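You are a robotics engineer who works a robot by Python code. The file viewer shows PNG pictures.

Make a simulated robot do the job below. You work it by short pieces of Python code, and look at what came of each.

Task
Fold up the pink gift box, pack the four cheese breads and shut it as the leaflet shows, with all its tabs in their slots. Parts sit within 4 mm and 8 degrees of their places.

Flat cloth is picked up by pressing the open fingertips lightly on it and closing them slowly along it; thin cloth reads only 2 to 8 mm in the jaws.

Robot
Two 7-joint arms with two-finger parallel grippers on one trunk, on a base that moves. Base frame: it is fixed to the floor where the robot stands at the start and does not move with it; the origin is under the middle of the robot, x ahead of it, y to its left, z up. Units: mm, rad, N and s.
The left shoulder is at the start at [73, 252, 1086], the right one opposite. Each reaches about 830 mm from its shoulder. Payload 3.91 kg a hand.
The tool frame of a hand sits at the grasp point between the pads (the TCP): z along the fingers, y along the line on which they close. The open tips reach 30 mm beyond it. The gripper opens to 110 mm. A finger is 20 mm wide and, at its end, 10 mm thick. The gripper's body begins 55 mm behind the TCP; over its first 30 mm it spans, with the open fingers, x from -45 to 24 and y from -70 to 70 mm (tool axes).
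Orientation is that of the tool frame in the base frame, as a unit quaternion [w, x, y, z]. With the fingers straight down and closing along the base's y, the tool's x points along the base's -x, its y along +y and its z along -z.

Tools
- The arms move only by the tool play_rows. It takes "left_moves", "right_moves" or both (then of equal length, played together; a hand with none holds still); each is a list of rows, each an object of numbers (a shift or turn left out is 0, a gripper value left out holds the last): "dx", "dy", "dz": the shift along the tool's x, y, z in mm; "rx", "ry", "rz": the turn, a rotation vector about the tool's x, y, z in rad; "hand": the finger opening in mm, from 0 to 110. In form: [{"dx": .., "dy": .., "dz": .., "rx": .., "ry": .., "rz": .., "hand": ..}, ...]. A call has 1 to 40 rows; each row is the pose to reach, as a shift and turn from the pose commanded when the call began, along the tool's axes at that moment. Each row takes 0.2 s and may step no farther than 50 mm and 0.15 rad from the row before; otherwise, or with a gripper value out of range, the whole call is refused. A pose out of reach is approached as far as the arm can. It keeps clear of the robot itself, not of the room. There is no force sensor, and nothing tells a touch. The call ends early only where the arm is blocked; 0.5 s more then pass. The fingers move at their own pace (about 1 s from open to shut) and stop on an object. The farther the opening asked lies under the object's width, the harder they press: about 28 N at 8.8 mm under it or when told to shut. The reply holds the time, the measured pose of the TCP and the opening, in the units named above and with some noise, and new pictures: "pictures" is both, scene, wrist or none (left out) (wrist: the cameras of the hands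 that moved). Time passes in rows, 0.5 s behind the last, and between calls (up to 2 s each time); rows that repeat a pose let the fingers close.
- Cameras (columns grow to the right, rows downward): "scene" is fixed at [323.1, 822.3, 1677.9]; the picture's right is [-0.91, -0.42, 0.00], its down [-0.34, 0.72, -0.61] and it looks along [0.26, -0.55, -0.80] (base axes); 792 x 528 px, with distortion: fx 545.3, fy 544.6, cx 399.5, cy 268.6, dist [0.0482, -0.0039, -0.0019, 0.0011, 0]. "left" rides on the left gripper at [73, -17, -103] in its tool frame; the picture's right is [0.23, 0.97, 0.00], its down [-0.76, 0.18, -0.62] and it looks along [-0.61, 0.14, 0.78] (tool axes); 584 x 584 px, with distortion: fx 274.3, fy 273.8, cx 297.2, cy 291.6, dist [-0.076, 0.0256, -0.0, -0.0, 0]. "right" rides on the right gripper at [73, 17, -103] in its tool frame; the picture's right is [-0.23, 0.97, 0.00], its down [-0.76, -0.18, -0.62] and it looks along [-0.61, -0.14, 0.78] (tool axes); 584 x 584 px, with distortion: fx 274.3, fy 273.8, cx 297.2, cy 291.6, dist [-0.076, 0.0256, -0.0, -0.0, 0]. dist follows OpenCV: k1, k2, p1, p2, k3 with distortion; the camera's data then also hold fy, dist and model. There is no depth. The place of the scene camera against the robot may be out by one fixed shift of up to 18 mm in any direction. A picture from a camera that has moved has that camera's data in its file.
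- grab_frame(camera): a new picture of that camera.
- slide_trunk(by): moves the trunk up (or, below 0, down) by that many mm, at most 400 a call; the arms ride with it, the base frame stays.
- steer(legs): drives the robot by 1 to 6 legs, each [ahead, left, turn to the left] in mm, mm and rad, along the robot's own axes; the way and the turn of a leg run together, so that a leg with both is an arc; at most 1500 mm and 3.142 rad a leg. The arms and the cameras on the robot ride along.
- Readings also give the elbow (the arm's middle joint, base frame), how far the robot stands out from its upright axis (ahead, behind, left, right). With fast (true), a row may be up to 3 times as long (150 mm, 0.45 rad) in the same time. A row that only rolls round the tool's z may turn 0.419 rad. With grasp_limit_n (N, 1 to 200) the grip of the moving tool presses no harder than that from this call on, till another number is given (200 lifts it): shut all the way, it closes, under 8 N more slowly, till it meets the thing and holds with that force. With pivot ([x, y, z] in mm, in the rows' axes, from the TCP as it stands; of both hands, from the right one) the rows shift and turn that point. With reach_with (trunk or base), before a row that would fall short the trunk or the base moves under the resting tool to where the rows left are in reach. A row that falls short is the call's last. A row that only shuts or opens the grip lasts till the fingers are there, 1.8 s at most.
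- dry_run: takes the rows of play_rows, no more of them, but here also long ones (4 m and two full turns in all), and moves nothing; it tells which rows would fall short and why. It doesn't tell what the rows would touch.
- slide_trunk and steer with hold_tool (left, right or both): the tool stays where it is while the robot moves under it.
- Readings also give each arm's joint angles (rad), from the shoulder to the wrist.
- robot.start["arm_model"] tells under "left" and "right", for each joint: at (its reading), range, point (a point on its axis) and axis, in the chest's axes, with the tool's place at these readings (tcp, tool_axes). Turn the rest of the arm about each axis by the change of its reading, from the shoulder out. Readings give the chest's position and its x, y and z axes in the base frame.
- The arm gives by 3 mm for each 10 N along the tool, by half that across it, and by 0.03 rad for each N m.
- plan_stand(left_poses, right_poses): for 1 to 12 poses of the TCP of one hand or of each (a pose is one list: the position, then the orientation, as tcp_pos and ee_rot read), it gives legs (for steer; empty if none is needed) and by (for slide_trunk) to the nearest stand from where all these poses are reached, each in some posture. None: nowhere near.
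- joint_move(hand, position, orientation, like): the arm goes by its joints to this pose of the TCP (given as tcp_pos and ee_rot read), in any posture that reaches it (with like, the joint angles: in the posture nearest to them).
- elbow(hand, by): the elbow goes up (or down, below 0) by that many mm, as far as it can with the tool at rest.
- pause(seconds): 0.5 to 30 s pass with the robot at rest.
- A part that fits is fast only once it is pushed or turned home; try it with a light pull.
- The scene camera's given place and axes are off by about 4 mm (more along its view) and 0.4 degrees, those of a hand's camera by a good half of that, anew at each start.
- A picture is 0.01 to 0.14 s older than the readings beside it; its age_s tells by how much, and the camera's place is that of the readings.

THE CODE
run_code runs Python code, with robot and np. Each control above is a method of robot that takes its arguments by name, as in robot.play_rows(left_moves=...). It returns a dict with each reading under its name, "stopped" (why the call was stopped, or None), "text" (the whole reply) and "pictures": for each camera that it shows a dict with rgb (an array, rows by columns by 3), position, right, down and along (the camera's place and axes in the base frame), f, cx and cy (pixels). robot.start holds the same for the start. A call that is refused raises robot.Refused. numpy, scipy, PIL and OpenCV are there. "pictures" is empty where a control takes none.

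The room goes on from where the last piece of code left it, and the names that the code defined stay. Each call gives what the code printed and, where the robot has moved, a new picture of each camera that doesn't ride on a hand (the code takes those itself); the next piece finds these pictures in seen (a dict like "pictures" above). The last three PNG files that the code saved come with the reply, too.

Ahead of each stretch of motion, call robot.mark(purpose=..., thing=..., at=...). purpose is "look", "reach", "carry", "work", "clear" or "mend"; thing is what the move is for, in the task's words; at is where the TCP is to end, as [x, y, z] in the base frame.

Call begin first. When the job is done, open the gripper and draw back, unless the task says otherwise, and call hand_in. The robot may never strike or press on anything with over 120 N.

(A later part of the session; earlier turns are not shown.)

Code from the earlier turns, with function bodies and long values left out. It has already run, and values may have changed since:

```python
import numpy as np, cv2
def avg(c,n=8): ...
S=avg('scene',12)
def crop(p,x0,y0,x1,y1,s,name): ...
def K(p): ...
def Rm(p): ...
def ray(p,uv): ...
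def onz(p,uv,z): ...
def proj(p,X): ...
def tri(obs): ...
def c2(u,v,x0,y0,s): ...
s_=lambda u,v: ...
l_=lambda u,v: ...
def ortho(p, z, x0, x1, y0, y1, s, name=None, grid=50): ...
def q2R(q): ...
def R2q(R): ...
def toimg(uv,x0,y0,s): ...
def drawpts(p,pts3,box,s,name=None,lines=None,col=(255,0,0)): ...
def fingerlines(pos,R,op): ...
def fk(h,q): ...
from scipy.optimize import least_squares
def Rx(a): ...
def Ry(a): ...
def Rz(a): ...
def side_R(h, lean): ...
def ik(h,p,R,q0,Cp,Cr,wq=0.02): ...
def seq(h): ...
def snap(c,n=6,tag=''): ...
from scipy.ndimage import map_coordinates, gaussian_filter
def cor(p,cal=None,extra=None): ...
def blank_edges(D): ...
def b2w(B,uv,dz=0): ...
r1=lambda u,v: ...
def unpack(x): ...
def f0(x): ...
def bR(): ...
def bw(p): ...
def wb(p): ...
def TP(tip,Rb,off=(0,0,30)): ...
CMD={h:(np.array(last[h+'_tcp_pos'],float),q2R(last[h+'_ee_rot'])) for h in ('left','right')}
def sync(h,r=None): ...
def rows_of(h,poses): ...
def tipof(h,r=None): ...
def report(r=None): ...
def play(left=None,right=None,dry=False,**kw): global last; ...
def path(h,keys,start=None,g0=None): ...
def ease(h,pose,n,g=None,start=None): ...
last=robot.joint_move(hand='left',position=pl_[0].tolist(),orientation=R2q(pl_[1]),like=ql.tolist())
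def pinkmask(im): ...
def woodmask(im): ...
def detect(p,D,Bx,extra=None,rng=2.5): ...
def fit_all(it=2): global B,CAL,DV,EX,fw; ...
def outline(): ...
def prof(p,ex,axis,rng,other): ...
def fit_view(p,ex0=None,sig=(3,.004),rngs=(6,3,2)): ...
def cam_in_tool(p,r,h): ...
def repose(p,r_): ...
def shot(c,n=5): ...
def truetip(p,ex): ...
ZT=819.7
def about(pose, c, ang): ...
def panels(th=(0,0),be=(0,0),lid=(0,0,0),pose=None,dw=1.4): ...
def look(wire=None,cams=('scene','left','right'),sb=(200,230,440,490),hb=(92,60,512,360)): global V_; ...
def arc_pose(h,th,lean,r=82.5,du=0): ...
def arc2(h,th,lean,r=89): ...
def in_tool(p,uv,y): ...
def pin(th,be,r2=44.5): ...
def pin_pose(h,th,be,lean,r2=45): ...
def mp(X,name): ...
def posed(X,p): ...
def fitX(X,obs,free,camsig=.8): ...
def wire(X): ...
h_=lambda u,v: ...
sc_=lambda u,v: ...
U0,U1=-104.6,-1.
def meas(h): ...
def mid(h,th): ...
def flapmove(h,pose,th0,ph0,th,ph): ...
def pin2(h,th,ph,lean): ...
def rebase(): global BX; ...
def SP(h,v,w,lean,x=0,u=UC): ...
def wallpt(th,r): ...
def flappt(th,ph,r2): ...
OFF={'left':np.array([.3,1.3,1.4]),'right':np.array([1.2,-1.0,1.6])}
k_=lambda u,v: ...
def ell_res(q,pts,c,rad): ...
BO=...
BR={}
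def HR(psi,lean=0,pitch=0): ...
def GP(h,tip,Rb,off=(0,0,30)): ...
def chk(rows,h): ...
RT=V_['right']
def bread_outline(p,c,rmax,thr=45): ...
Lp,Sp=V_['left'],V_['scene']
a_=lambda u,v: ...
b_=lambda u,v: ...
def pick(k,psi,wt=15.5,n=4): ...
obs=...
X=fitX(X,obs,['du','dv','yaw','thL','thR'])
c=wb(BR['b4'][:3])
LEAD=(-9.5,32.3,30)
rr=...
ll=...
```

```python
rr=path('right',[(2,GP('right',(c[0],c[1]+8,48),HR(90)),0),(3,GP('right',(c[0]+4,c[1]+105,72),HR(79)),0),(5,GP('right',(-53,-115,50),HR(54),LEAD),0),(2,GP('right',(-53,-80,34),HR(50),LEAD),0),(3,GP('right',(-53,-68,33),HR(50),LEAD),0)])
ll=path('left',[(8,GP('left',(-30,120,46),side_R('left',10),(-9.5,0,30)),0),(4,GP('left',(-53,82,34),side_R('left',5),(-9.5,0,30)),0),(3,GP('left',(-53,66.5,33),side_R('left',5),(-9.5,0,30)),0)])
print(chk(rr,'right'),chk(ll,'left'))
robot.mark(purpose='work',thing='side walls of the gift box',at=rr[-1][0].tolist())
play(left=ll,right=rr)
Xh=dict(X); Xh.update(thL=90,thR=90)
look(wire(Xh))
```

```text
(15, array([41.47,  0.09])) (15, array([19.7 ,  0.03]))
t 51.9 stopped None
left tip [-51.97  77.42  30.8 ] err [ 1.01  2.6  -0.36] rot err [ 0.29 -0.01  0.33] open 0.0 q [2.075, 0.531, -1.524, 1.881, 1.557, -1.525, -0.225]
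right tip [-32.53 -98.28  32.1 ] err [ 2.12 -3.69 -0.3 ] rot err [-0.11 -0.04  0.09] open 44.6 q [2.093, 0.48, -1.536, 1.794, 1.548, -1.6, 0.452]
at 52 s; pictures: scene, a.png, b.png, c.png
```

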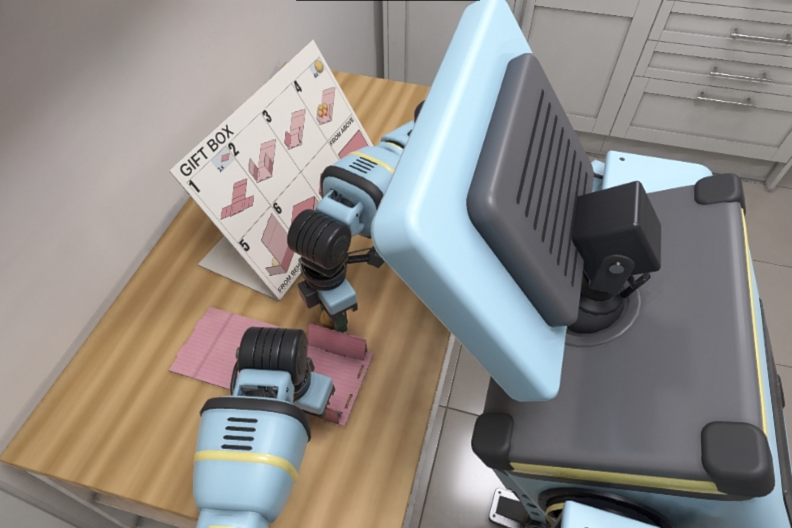

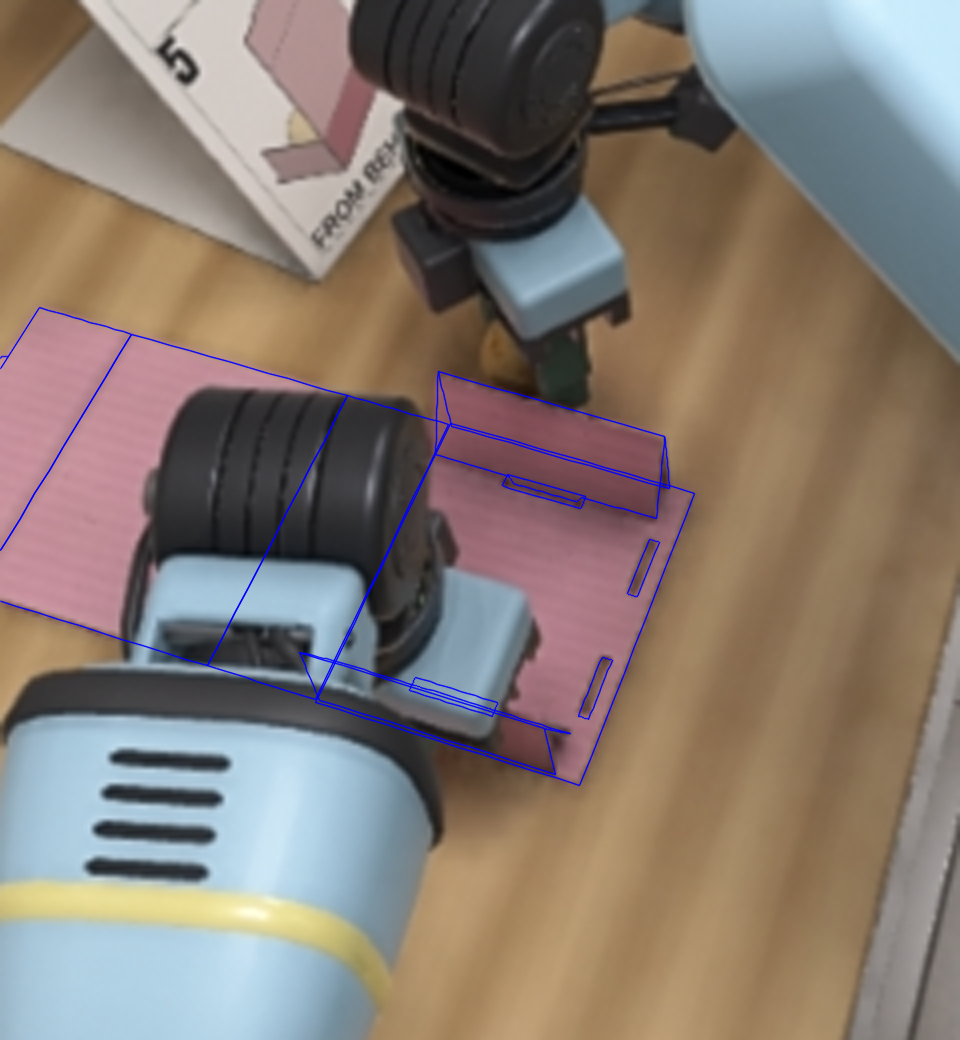

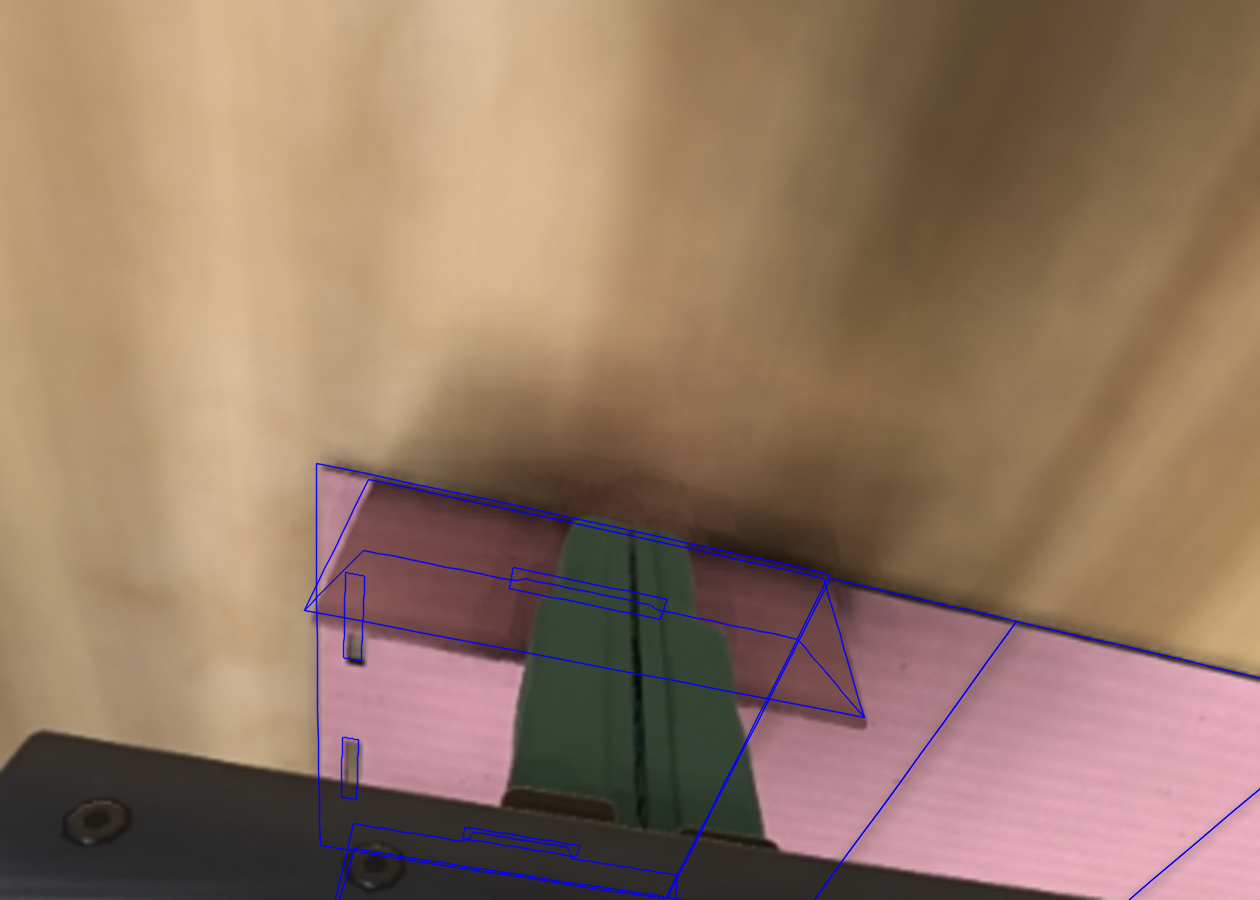

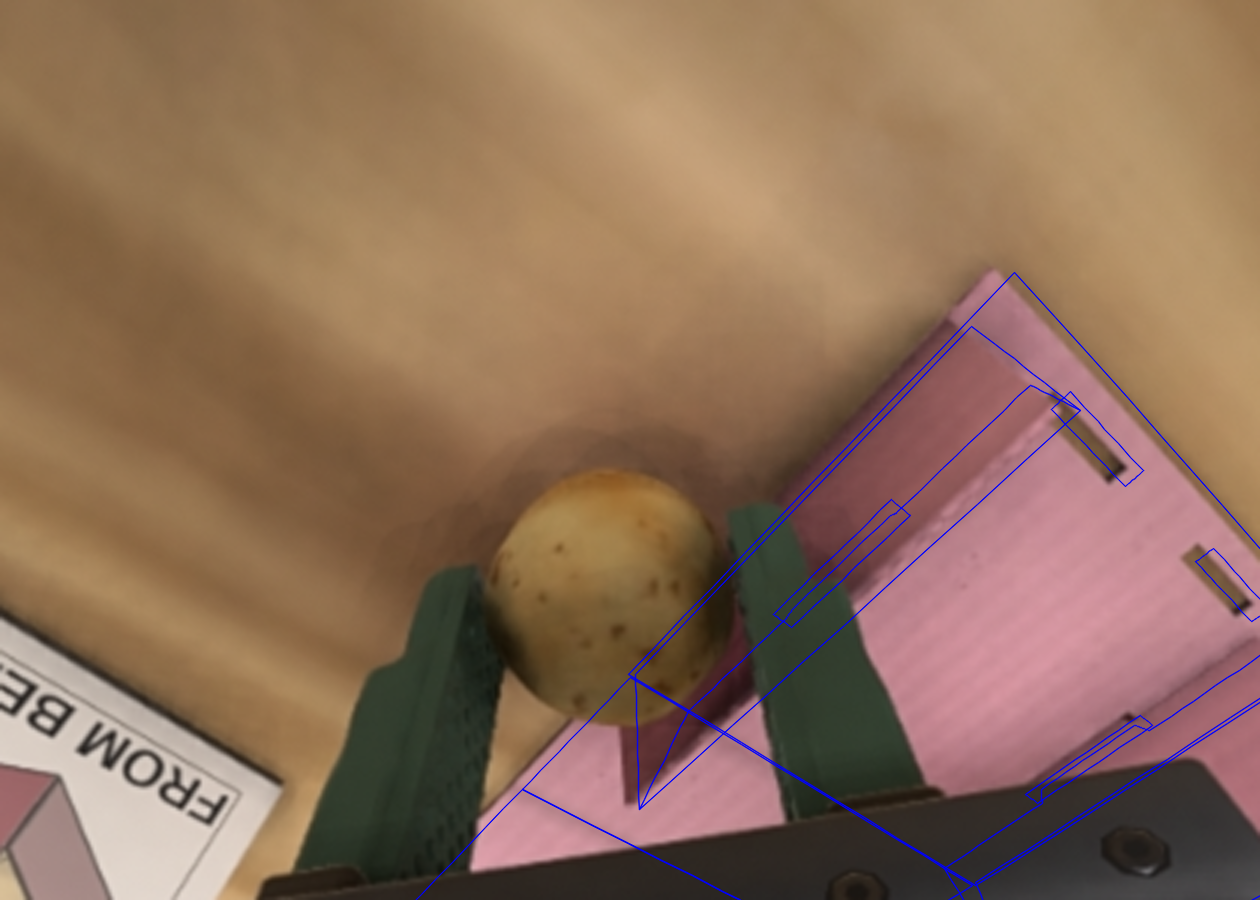

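```python
def bread_in_tool(p,op):
    h=p['cam']; R=q2R(p['st'][h+'_ee_rot']); t=np.array(p['st'][h+'_tcp_pos']); q=cor(p)
    c0=proj(q,t+R@[0,0,25]); im=p['rgb'].astype(float); pts=[]
    for a in np.linspace(0,2*np.pi,48,endpoint=False):
        s=np.arange(25,60,.2); P_=c0+s[:,None]*[np.cos(a),np.sin(a)]
        v=map_coordinates((im[...,1]-im[...,2])/(im[...,1]+10),[P_[:,1],P_[:,0]],order=1); i=np.argmax(v<.33)
        if i>3: pts.append(P_[i])
    o=least_squares(lambda x:np.r_[ell_res(q,np.array(pts),t+R@x[:3],np.full(3,x[3])),(x[2]-25)/1,x[1]/.5],[0,0,25,22.5],loss='cauchy'); return o.x
print(bread_in_tool(V_['right'],44.5))
OFF['right']=np.array([.4,-1.2,.5]); OFF['left']=np.array([.2,1.2,.7])
SPOT={'BL':(-27,26),'BR':(-27,-26),'FL':(-79,26),'FR':(-79,-26)}
u,v=SPOT['BL']
rr=path('right',[(1,GP('right',(-35,-100,40),HR(50)),0),(2,GP('right',(-33,-88,76),HR(60)),0),(4,GP('right',(u,v-14,72),HR(86)),0),(2,GP('right',(u,v,40),HR(90)),0),(2,GP('right',(u,v,17),HR(90)),0)])
PARK=GP('left',(80,160,62),side_R('left',20))
ll=path('left',[(2,GP('left',(-45,110,42),side_R('left',9)),0),(6,PARK,0)])
print(chk(rr,'right'),chk(ll,'left'))
robot.mark(purpose='carry',thing='first cheese bread',at=rr[-1][0].tolist())
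play(left=ll,right=rr)
look(wire(Xh))
```

```text
[ 0.73 -0.33 24.79 22.02]
(11, array([30.97,  0.11])) (8, array([32.07,  0.04]))
t 54.6 stopped None
left tip [ 81.47 161.85  61.74] err [1.71 3.12 0.41] rot err [-0.15  0.05 -0.06] open 0.0 q [2.054, 0.628, -1.396, 1.372, 1.752, -1.454, -0.848]
right tip [-26.58  24.73  15.9 ] err [ 0.82 -2.39 -0.6 ] rot err [-0.16  0.01 -0.08] open 44.8 q [2.084, 0.12, -1.562, 1.492, 1.529, -1.574, -0.185]
at 55 s; pictures: scene, a.png, b.png, c.png
```

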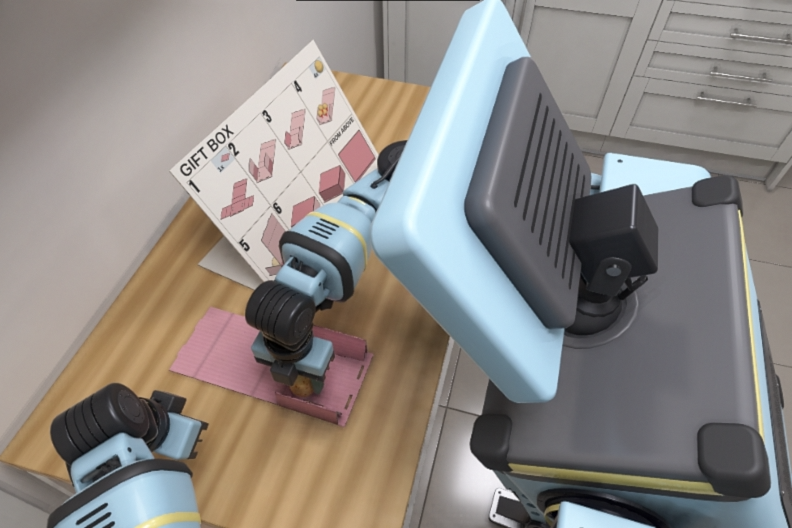

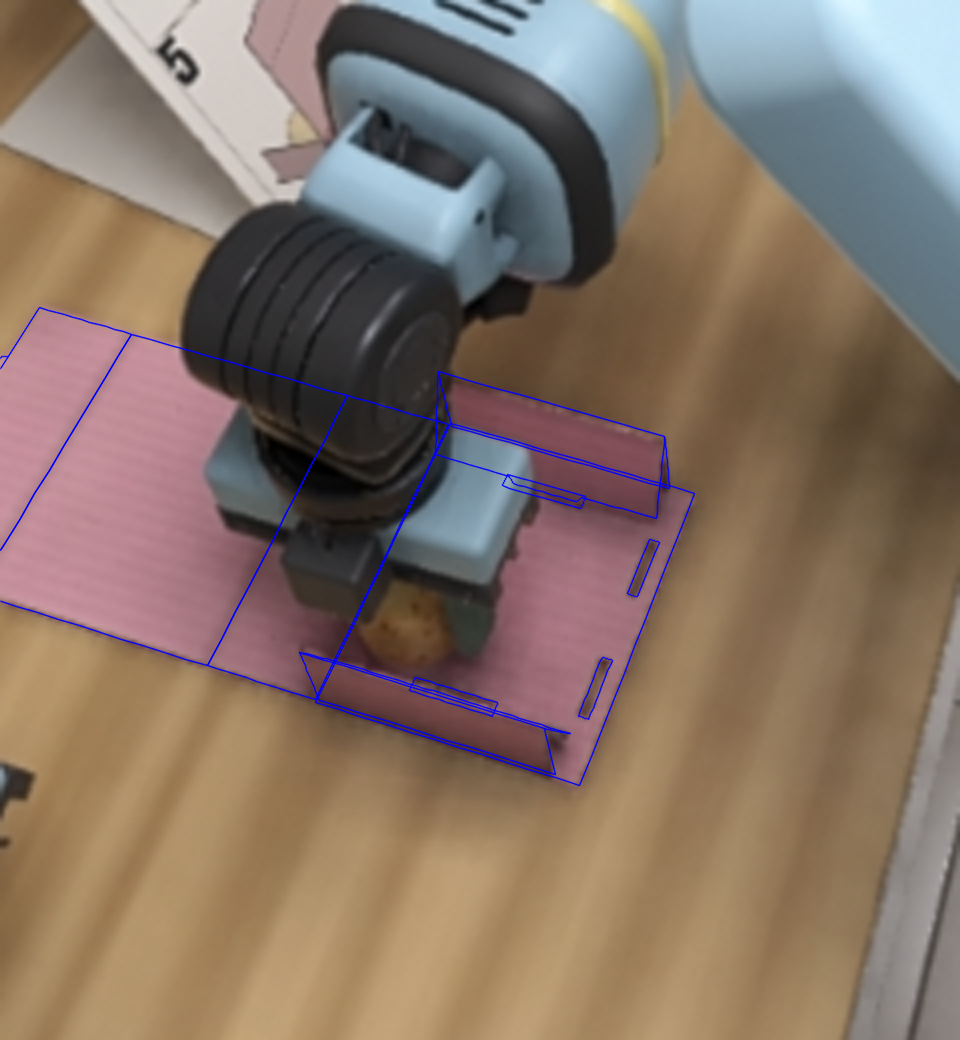

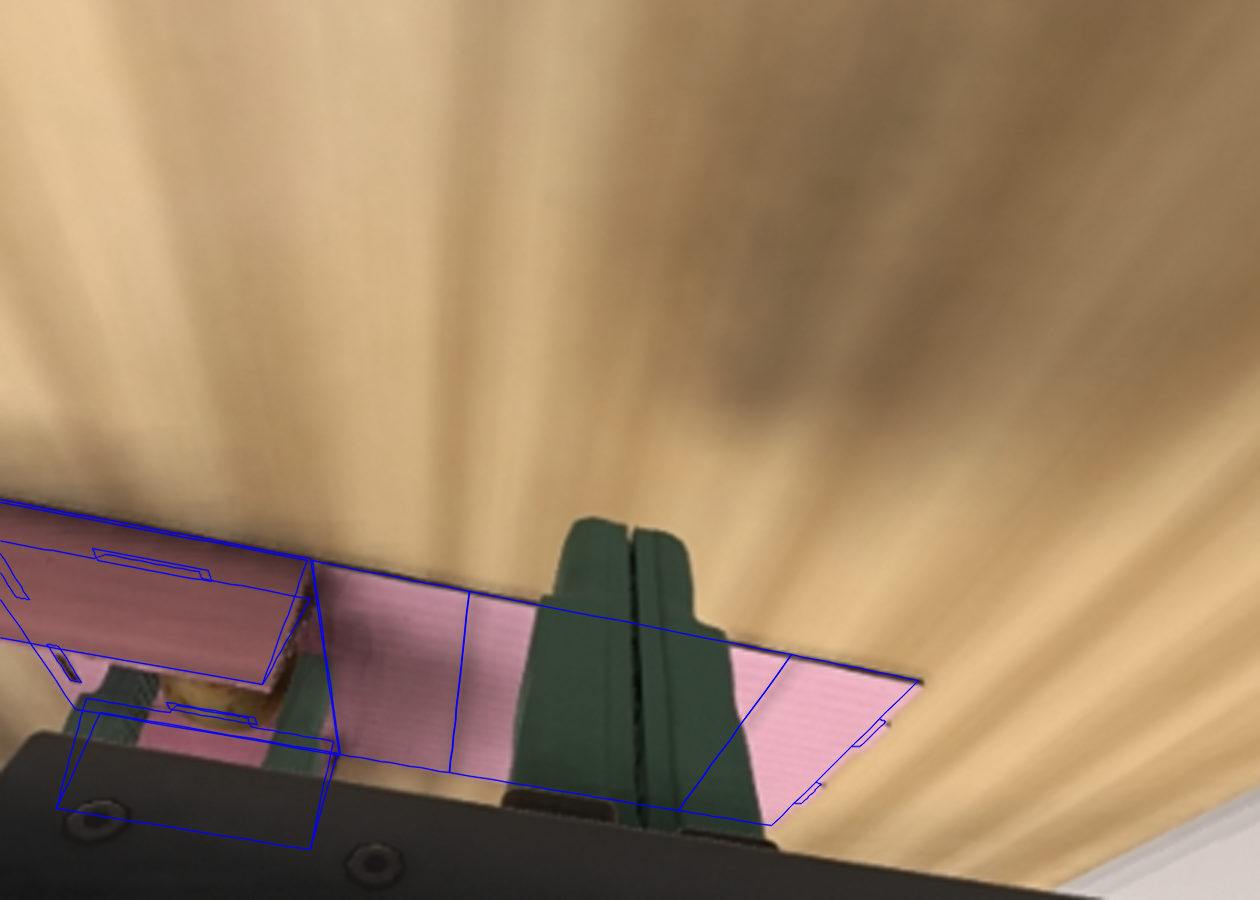

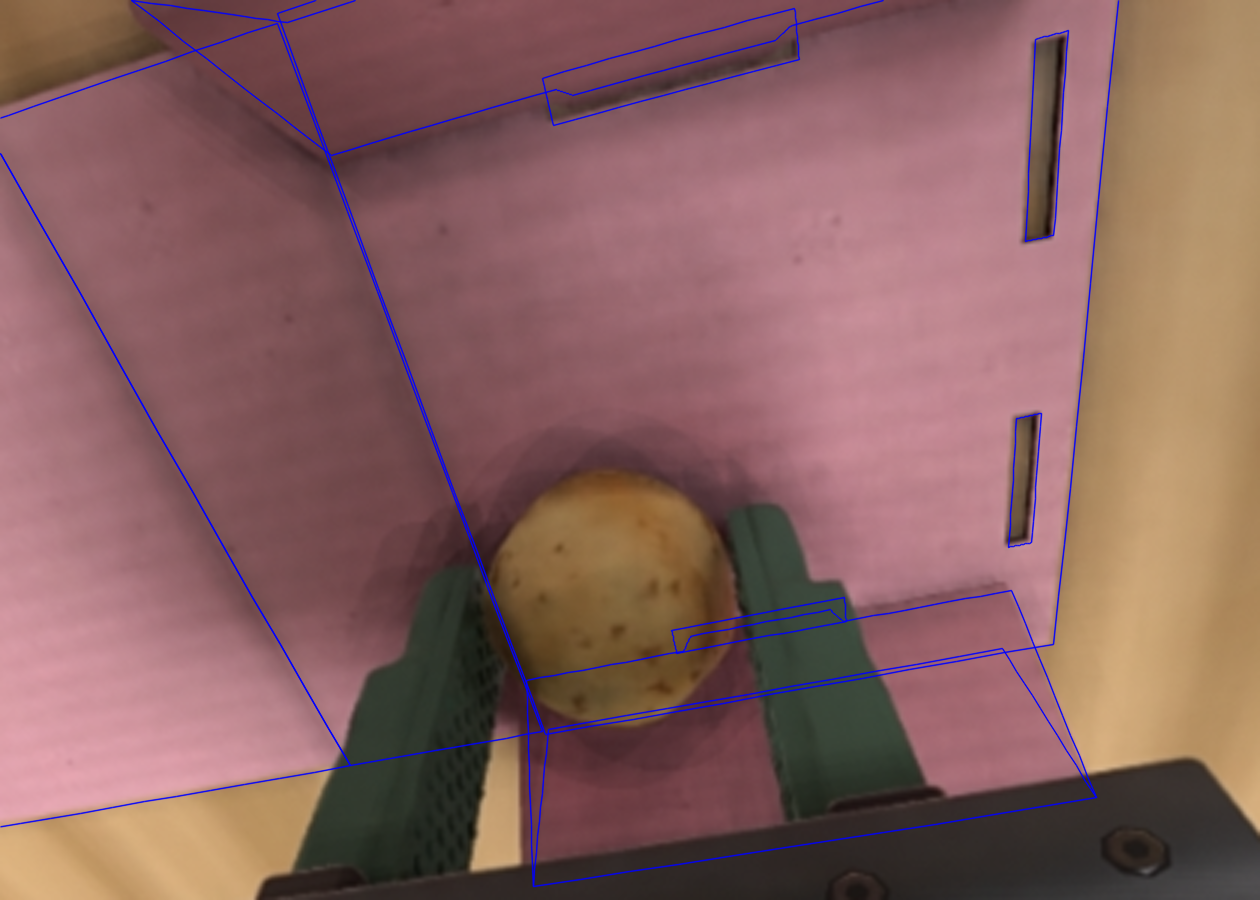

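```python
def release_and_fetch(spot,psi0,k,psi1,op):
    u,v=SPOT[spot]; c=wb(BR[k][:3])
    up=GP('right',(u,v-3,58),HR(psi0))
    robot.mark(purpose='clear',thing='cheese bread',at=up[0].tolist())
    dv=abs(c[1]-v); n=int(np.ceil((dv-110)/42))
    rr=[CMD['right']+(op,)]+path('right',[(2,up,op),(2,GP('right',(u+(c[0]-u)*.12,v-65,86),HR(psi0+(psi1-psi0)*.15)),68),(n,GP('right',(c[0]+(u-c[0])*.08,c[1]+42,84),HR(psi1)),68),(2,GP('right',(c[0],c[1]+1,58),HR(psi1)),68),(3,GP('right',(c[0],c[1],15.5),HR(psi1)),68)])
    print(chk(rr,'right'))
    play(right=rr[:3],grasp_limit_n=8)
    look(None,cams=('right',))
    robot.mark(purpose='reach',thing='cheese bread',at=rr[-1][0].tolist())
    play(right=rr[3:]+[rr[-1][:2]+(0,)],grasp_limit_n=8)
    p=shot('right'); crop(p,92,60,512,360,3,'b.png'); b=bread_in_tool(p,last['right_opening']); print('in tool',b); return b
b=release_and_fetch('BL',90,'b2',90,54)
```

```text
(19, array([45.62,  0.  ]))
t 55.9 stopped None
left tip [ 81.39 161.96  61.44] err [1.62 3.23 0.11] rot err [-0.15  0.05 -0.06] open 0.0 q [2.051, 0.628, -1.398, 1.37, 1.751, -1.452, -0.85]
right tip [-26.76  23.34  58.5 ] err [ 0.65 -0.78  1.  ] rot err [-0.16  0.01 -0.08] open 53.5 q [2.147, 0.127, -1.518, 1.496, 1.588, -1.63, -0.19]
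t 61.6 stopped None
left tip [ 81.37 161.86  61.74] err [1.61 3.13 0.41] rot err [-0.15  0.05 -0.06] open 0.0 q [2.053, 0.628, -1.398, 1.372, 1.752, -1.454, -0.85]
right tip [-141.1  -430.69   14.2 ] err [ 0.69  0.87 -0.8 ] rot err [ 0.08 -0.09 -0.08] open 43.5 q [1.96, 1.539, -1.457, 2.182, 1.536, -1.531, -0.918]
in tool [ 2.16 -0.01 24.92 21.87]
at 62 s; pictures: scene, a.png, b.png
```

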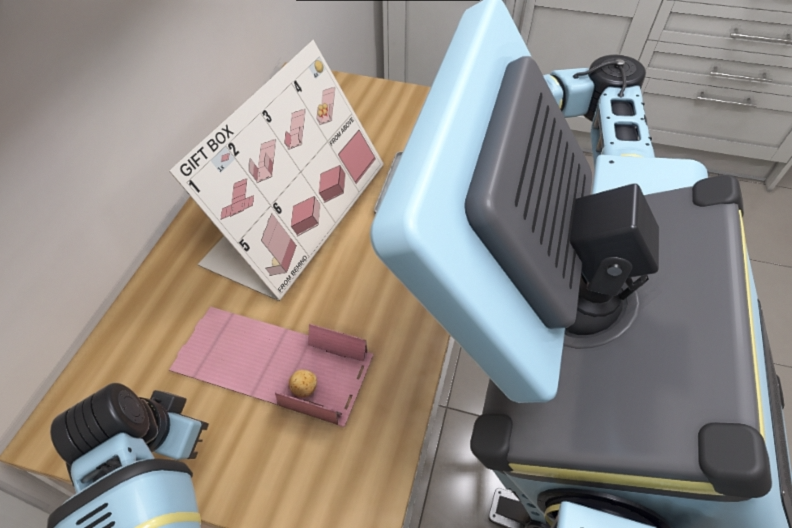

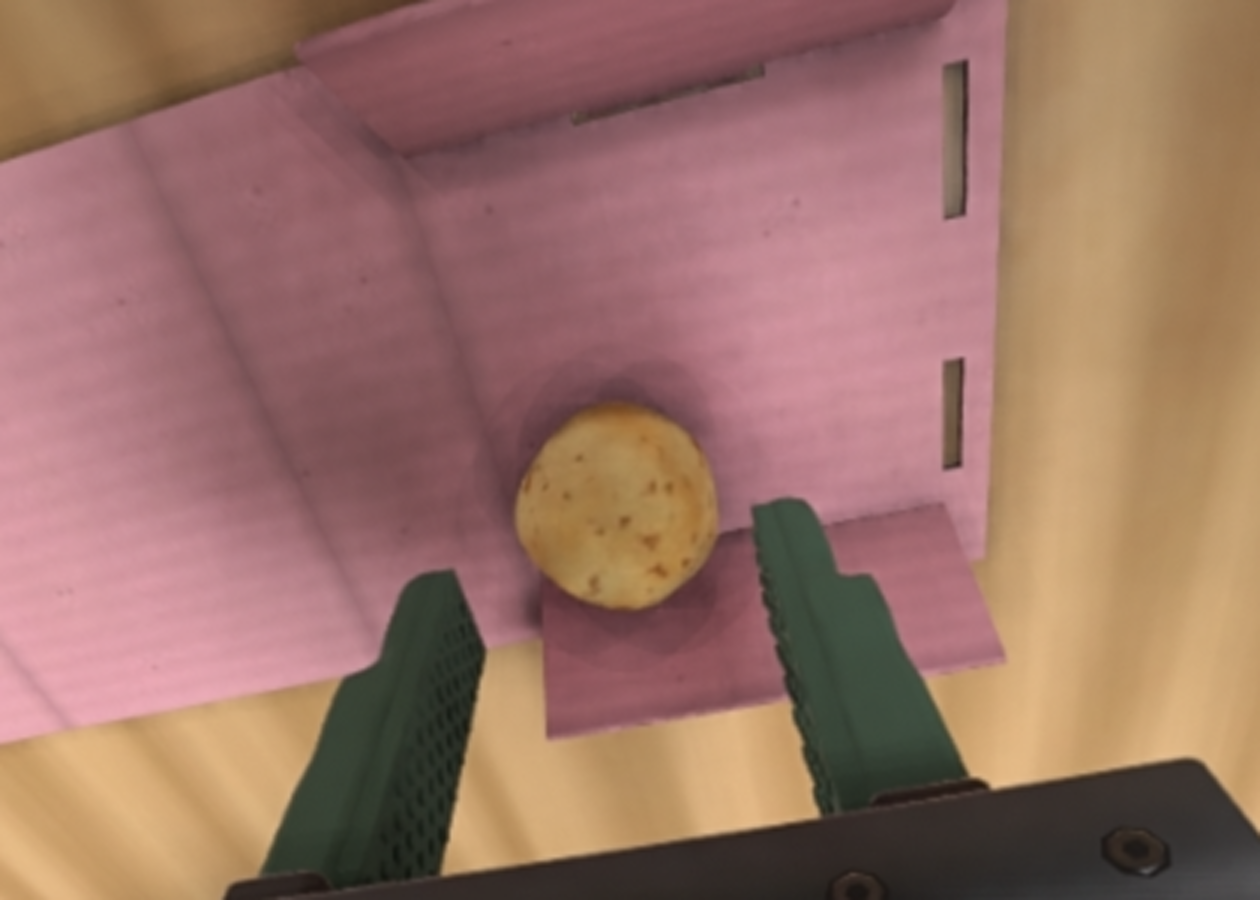

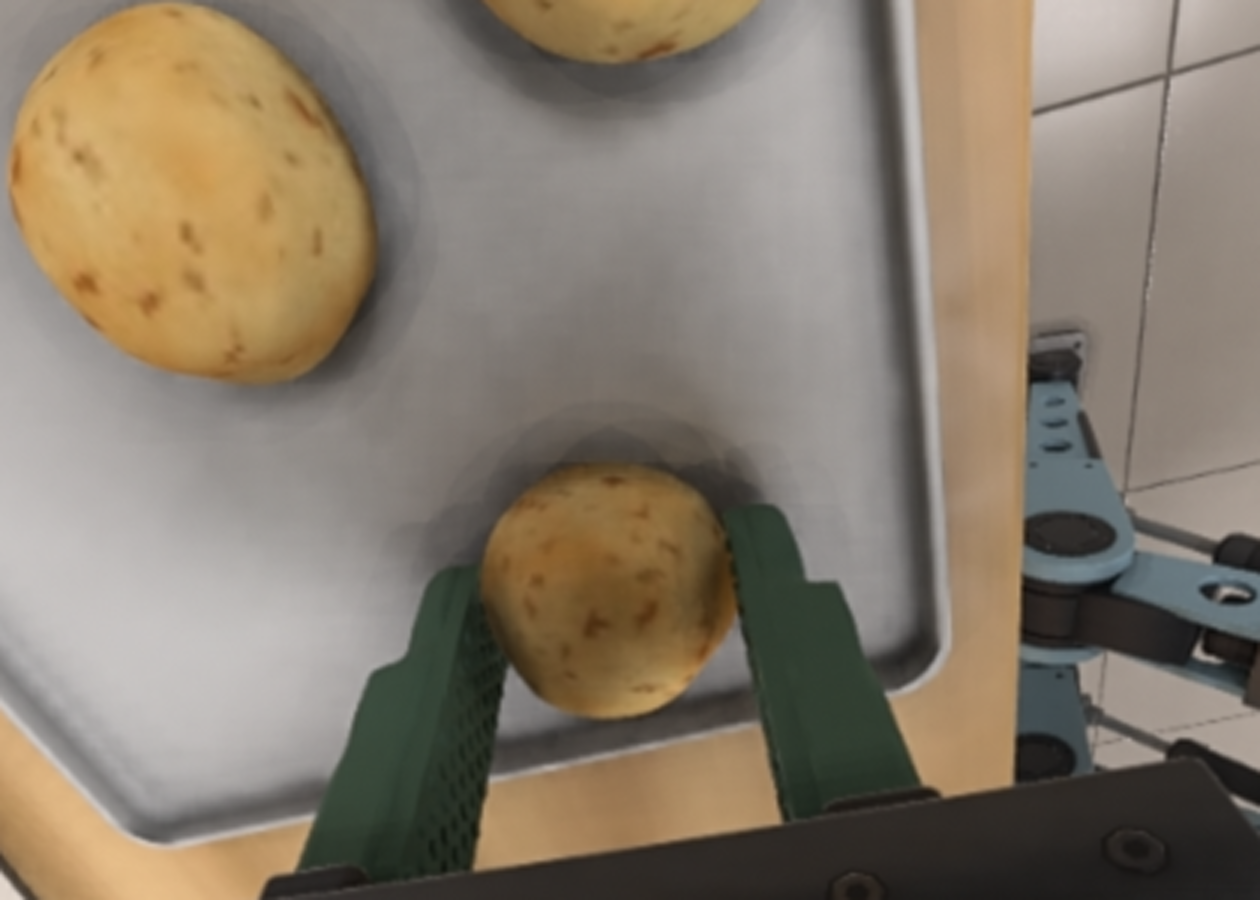

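```python
def carry(k,psi0,spot,psi1,b):
    c=wb(BR[k][:3]); u,v=SPOT[spot]; off=(b[0],0,30); n=int(np.ceil((abs(c[1]-v)-50)/42))
    rr=path('right',[(2,GP('right',(c[0]+(u-c[0])*.02,c[1]+8,52),HR(psi0),off),0),(2,GP('right',(c[0]+(u-c[0])*.15,c[1]+62,80),HR(psi0+(psi1-psi0)*.12),off),0),(n-1,GP('right',(u+(c[0]-u)*.04,v-22,78),HR(psi1),off),0),(2,GP('right',(u,v,48),HR(psi1),off),0),(3,GP('right',(u,v,17),HR(psi1),off),0)])
    print(chk(rr,'right'))
    robot.mark(purpose='carry',thing='cheese bread',at=rr[-1][0].tolist())
    play(right=rr); look(wire(Xh),cams=('scene','right'))
X.update(thL=90,thR=90)
carry('b2',90,'BR',90,b)
```

```text
(17, array([51.41,  0.  ]))
Traceback (most recent call last):
  File "code49", line 9, in <module>
    carry('b2',90,'BR',90,b)
    ~~~~~^^^^^^^^^^^^^^^^^^^
  File "code49", line 7, in carry
    play(right=rr); look(wire(Xh),cams=('scene','right'))
    ~~~~^^^^^^^^^^
  File "code15", line 29, in play
    r=robot.play_rows(**{h+'_moves':rows_of(h,v[i:i+40]) for h,v in P_.items()},**kw)
Refused: row 7 steps farther than a row can; nothing moved
at 62 s; pictures: scene
```

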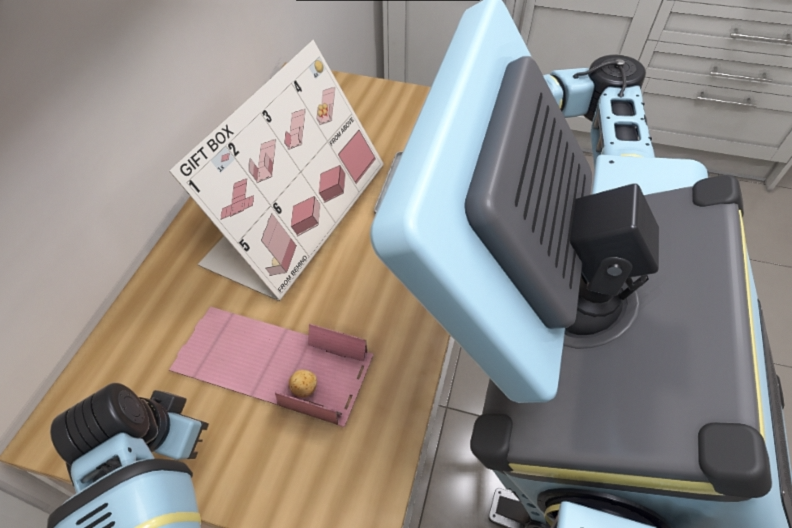

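```python
def carry(k,psi0,spot,psi1,b):
    c=wb(BR[k][:3]); u,v=SPOT[spot]; off=(b[0],0,30)
    for n in range(6,16):
        rr=path('right',[(2,GP('right',(c[0]+(u-c[0])*.02,c[1]+8,52),HR(psi0),off),0),(2,GP('right',(c[0]+(u-c[0])*.15,c[1]+62,80),HR(psi0+(psi1-psi0)*.12),off),0),(n,GP('right',(u+(c[0]-u)*.04,v-22,78),HR(psi1),off),0),(2,GP('right',(u,v,48),HR(psi1),off),0),(3,GP('right',(u,v,17),HR(psi1),off),0)])
        m=chk(rr,'right')[1]
        if m[0]<49 and m[1]<.145: break
    print(chk(rr,'right'))
    robot.mark(purpose='carry',thing='cheese bread',at=rr[-1][0].tolist())
    play(right=rr); look(wire(X),cams=('scene','right'))
carry('b2',90,'BR',90,b)
```

```text
(18, array([44.95,  0.  ]))
t 65.7 stopped None
left tip [ 81.37 161.86  61.74] err [1.61 3.13 0.41] rot err [-0.15  0.05 -0.06] open 0.0 q [2.053, 0.628, -1.396, 1.372, 1.752, -1.454, -0.848]
right tip [-25.85 -24.13  16.4 ] err [ 1.51 -1.53 -0.1 ] rot err [ 0.08 -0.09 -0.08] open 43.5 q [2.08, 0.269, -1.555, 1.627, 1.525, -1.578, -0.204]
at 66 s; pictures: scene, a.png, b.png
```

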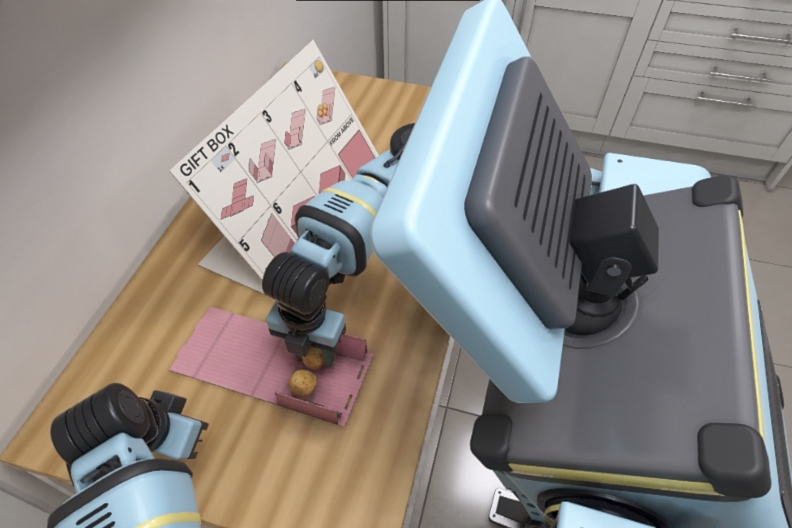

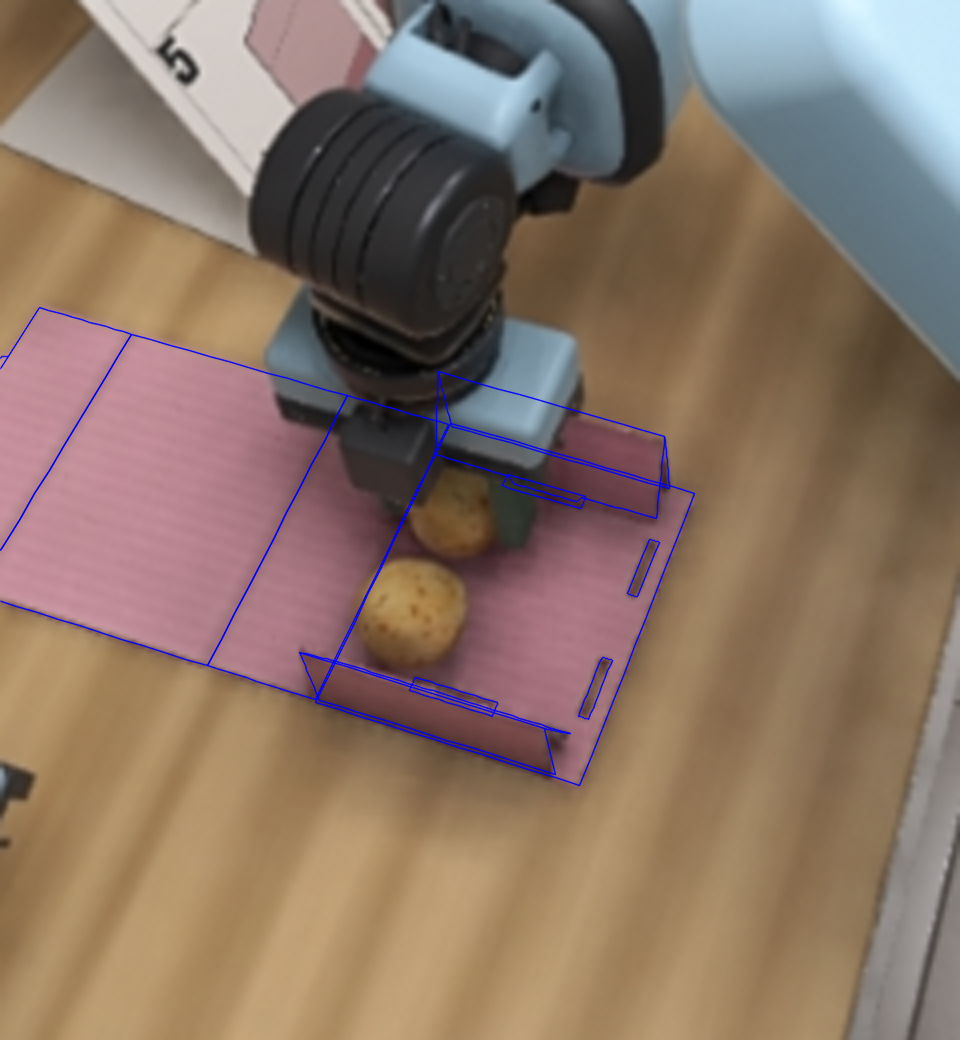

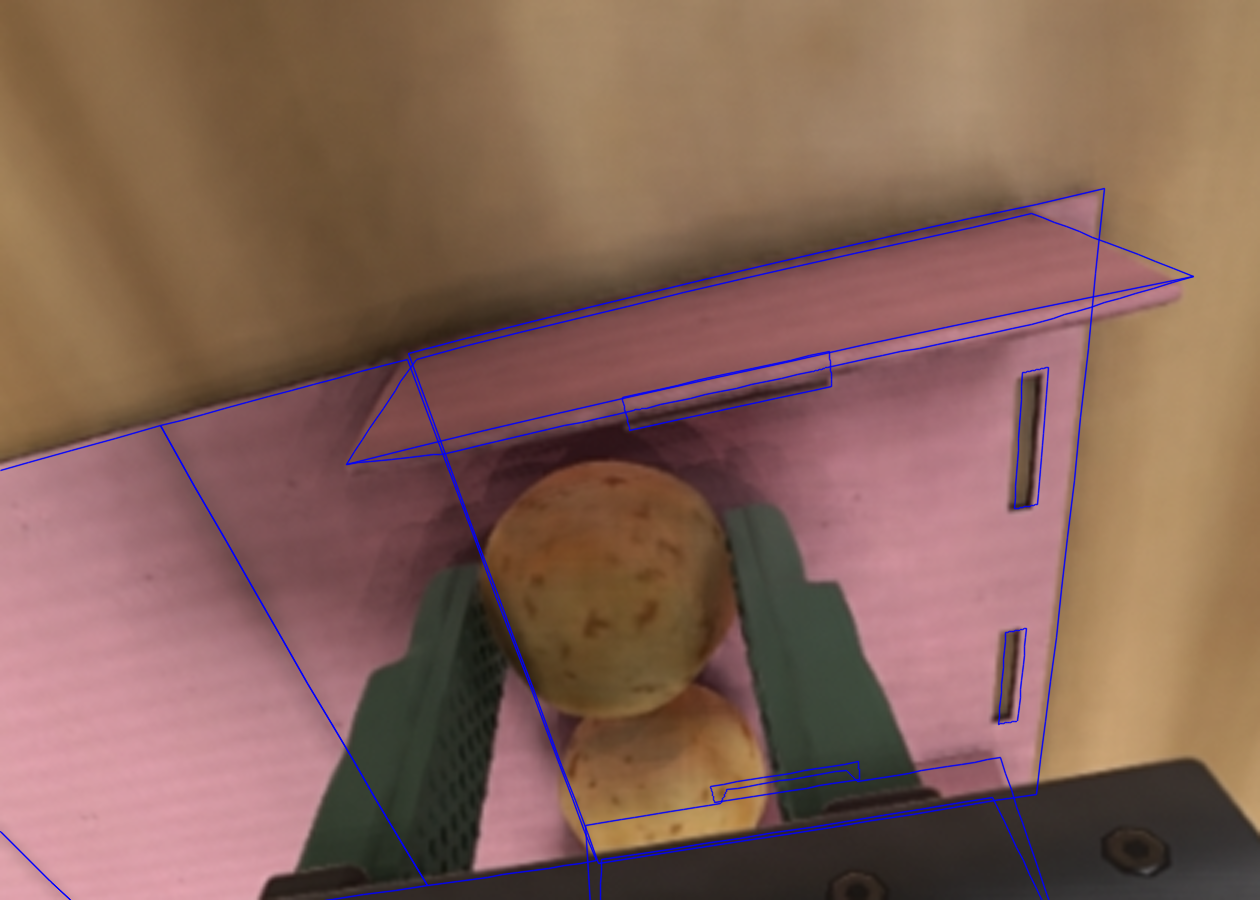

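```python
def release_and_fetch(spot,psi0,k,psi1,op):
    u,v=SPOT[spot]; c=wb(BR[k][:3])
    up=GP('right',(u,v-2,60),HR(psi0))
    for n in range(6,18):
        rr=[CMD['right']+(op,)]+path('right',[(2,up,op),(2,GP('right',(u+(c[0]-u)*.12,v-62,86),HR(psi0+(psi1-psi0)*.12)),66),(n,GP('right',(c[0]+(u-c[0])*.08,c[1]+42,84),HR(psi1)),66),(2,GP('right',(c[0],c[1]+1,58),HR(psi1)),66),(3,GP('right',(c[0],c[1],15.5),HR(psi1)),66)])
        m=chk(rr,'right')[1]
        if m[0]<49 and m[1]<.145: break
    print(chk(rr,'right'))
    robot.mark(purpose='clear',thing='cheese bread',at=up[0].tolist())
    play(right=rr[:3],grasp_limit_n=8)
    look(None,cams=('right',))
    robot.mark(purpose='reach',thing='cheese bread',at=rr[-1][0].tolist())
    play(right=rr[3:]+[rr[-1][:2]+(0,)],grasp_limit_n=8)
    p=shot('right'); crop(p,92,60,512,360,3,'b.png'); b=bread_in_tool(p,last['right_opening']); print('in tool',b); return b
b=release_and_fetch('BR',90,'b3',50,52)
```

```text
(19, array([48.15,  0.07]))
t 67.0 stopped None
left tip [ 81.47 161.85  61.64] err [1.71 3.12 0.31] rot err [-0.15  0.05 -0.06] open 0.0 q [2.053, 0.628, -1.396, 1.372, 1.752, -1.454, -0.848]
right tip [-26.8  -27.64  58.9 ] err [ 0.56 -0.88 -0.6 ] rot err [ 0.08 -0.09 -0.08] open 51.5 q [2.136, 0.279, -1.499, 1.635, 1.585, -1.646, -0.202]
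t 72.3 stopped None
left tip [ 81.37 161.86  61.74] err [1.61 3.13 0.41] rot err [-0.15  0.05 -0.06] open 0.0 q [2.058, 0.628, -1.405, 1.372, 1.756, -1.45, -0.85]
right tip [ -98.03 -503.82   13.6 ] err [ 1.78 -0.23 -1.4 ] rot err [-0.04  0.11  0.09] open 44.5 q [1.977, 1.51, -1.464, 1.887, 1.552, -1.534, -0.487]
in tool [ 2.36 -0.2  24.84 21.87]
at 72 s; pictures: scene, a.png, b.png
```

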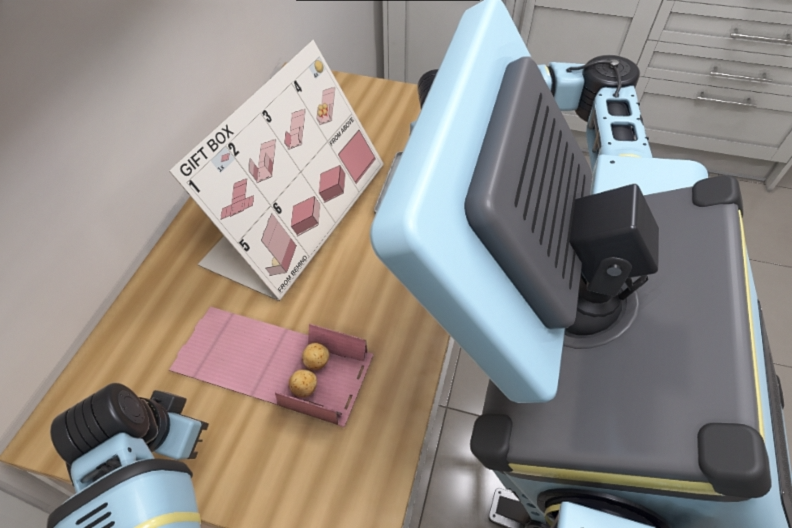

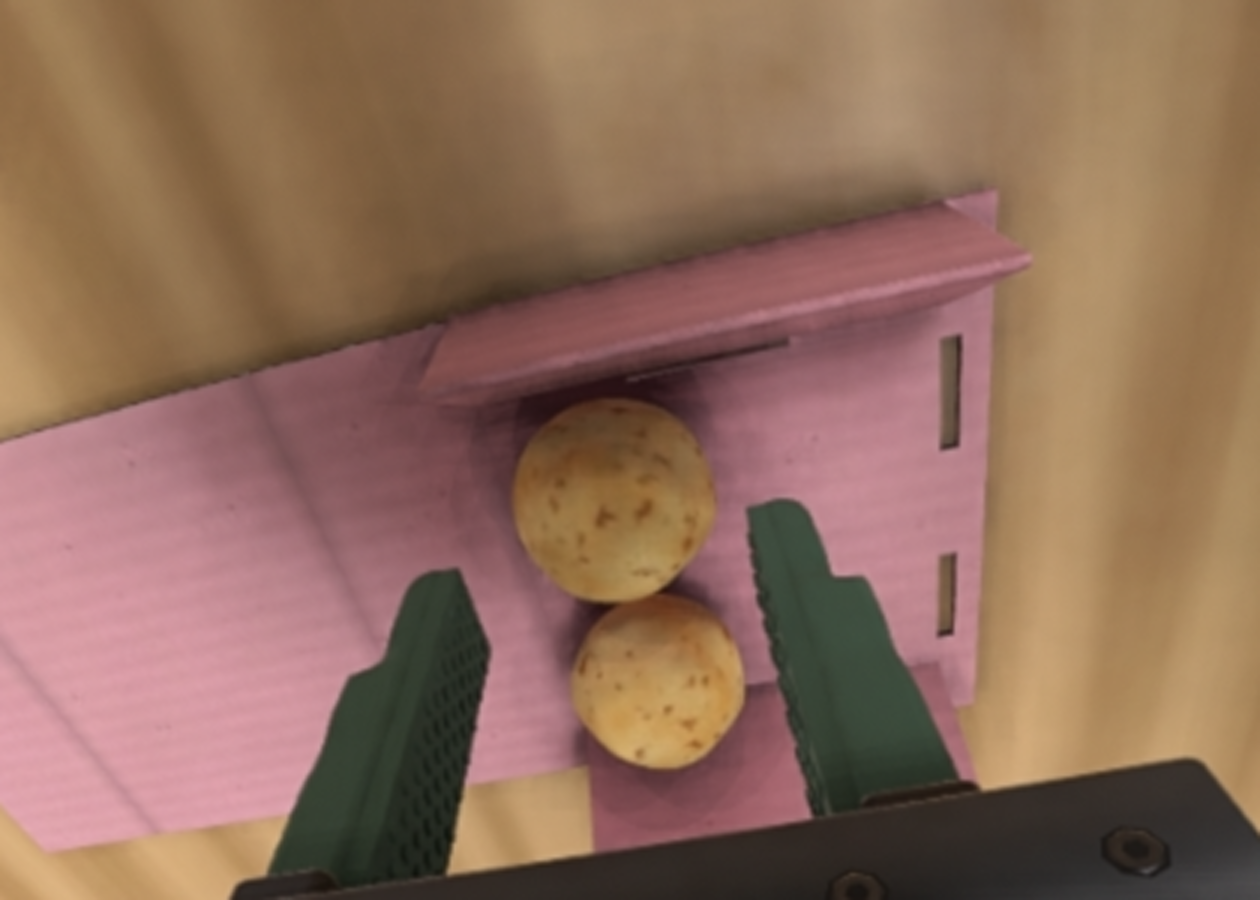

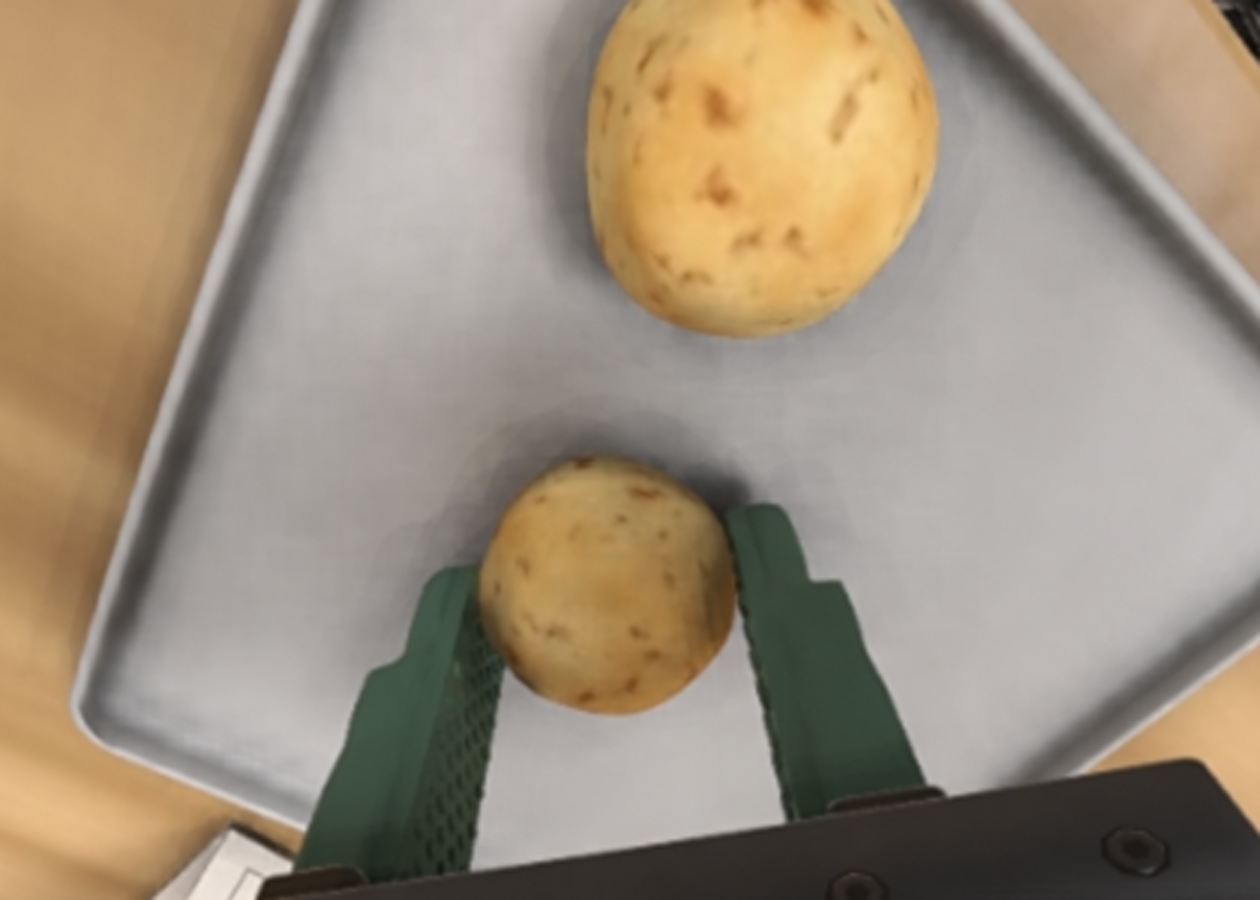

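```python
SPOT['FL']=(-79.7,24.3)
carry('b3',50,'FL',50,b)
```

```text
(21, array([44.85,  0.  ]))
t 77.0 stopped None
left tip [ 81.22 161.47  61.44] err [1.46 2.75 0.11] rot err [-0.15  0.05 -0.06] open 0.0 q [2.059, 0.628, -1.407, 1.374, 1.758, -1.449, -0.846]
right tip [-77.67  25.37  17.  ] err [ 0.97 -1.91  0.5 ] rot err [-0.04  0.11  0.09] open 44.5 q [2.101, 0.155, -1.581, 1.695, 1.546, -1.559, 0.675]
at 77 s; pictures: scene, a.png, b.png
```

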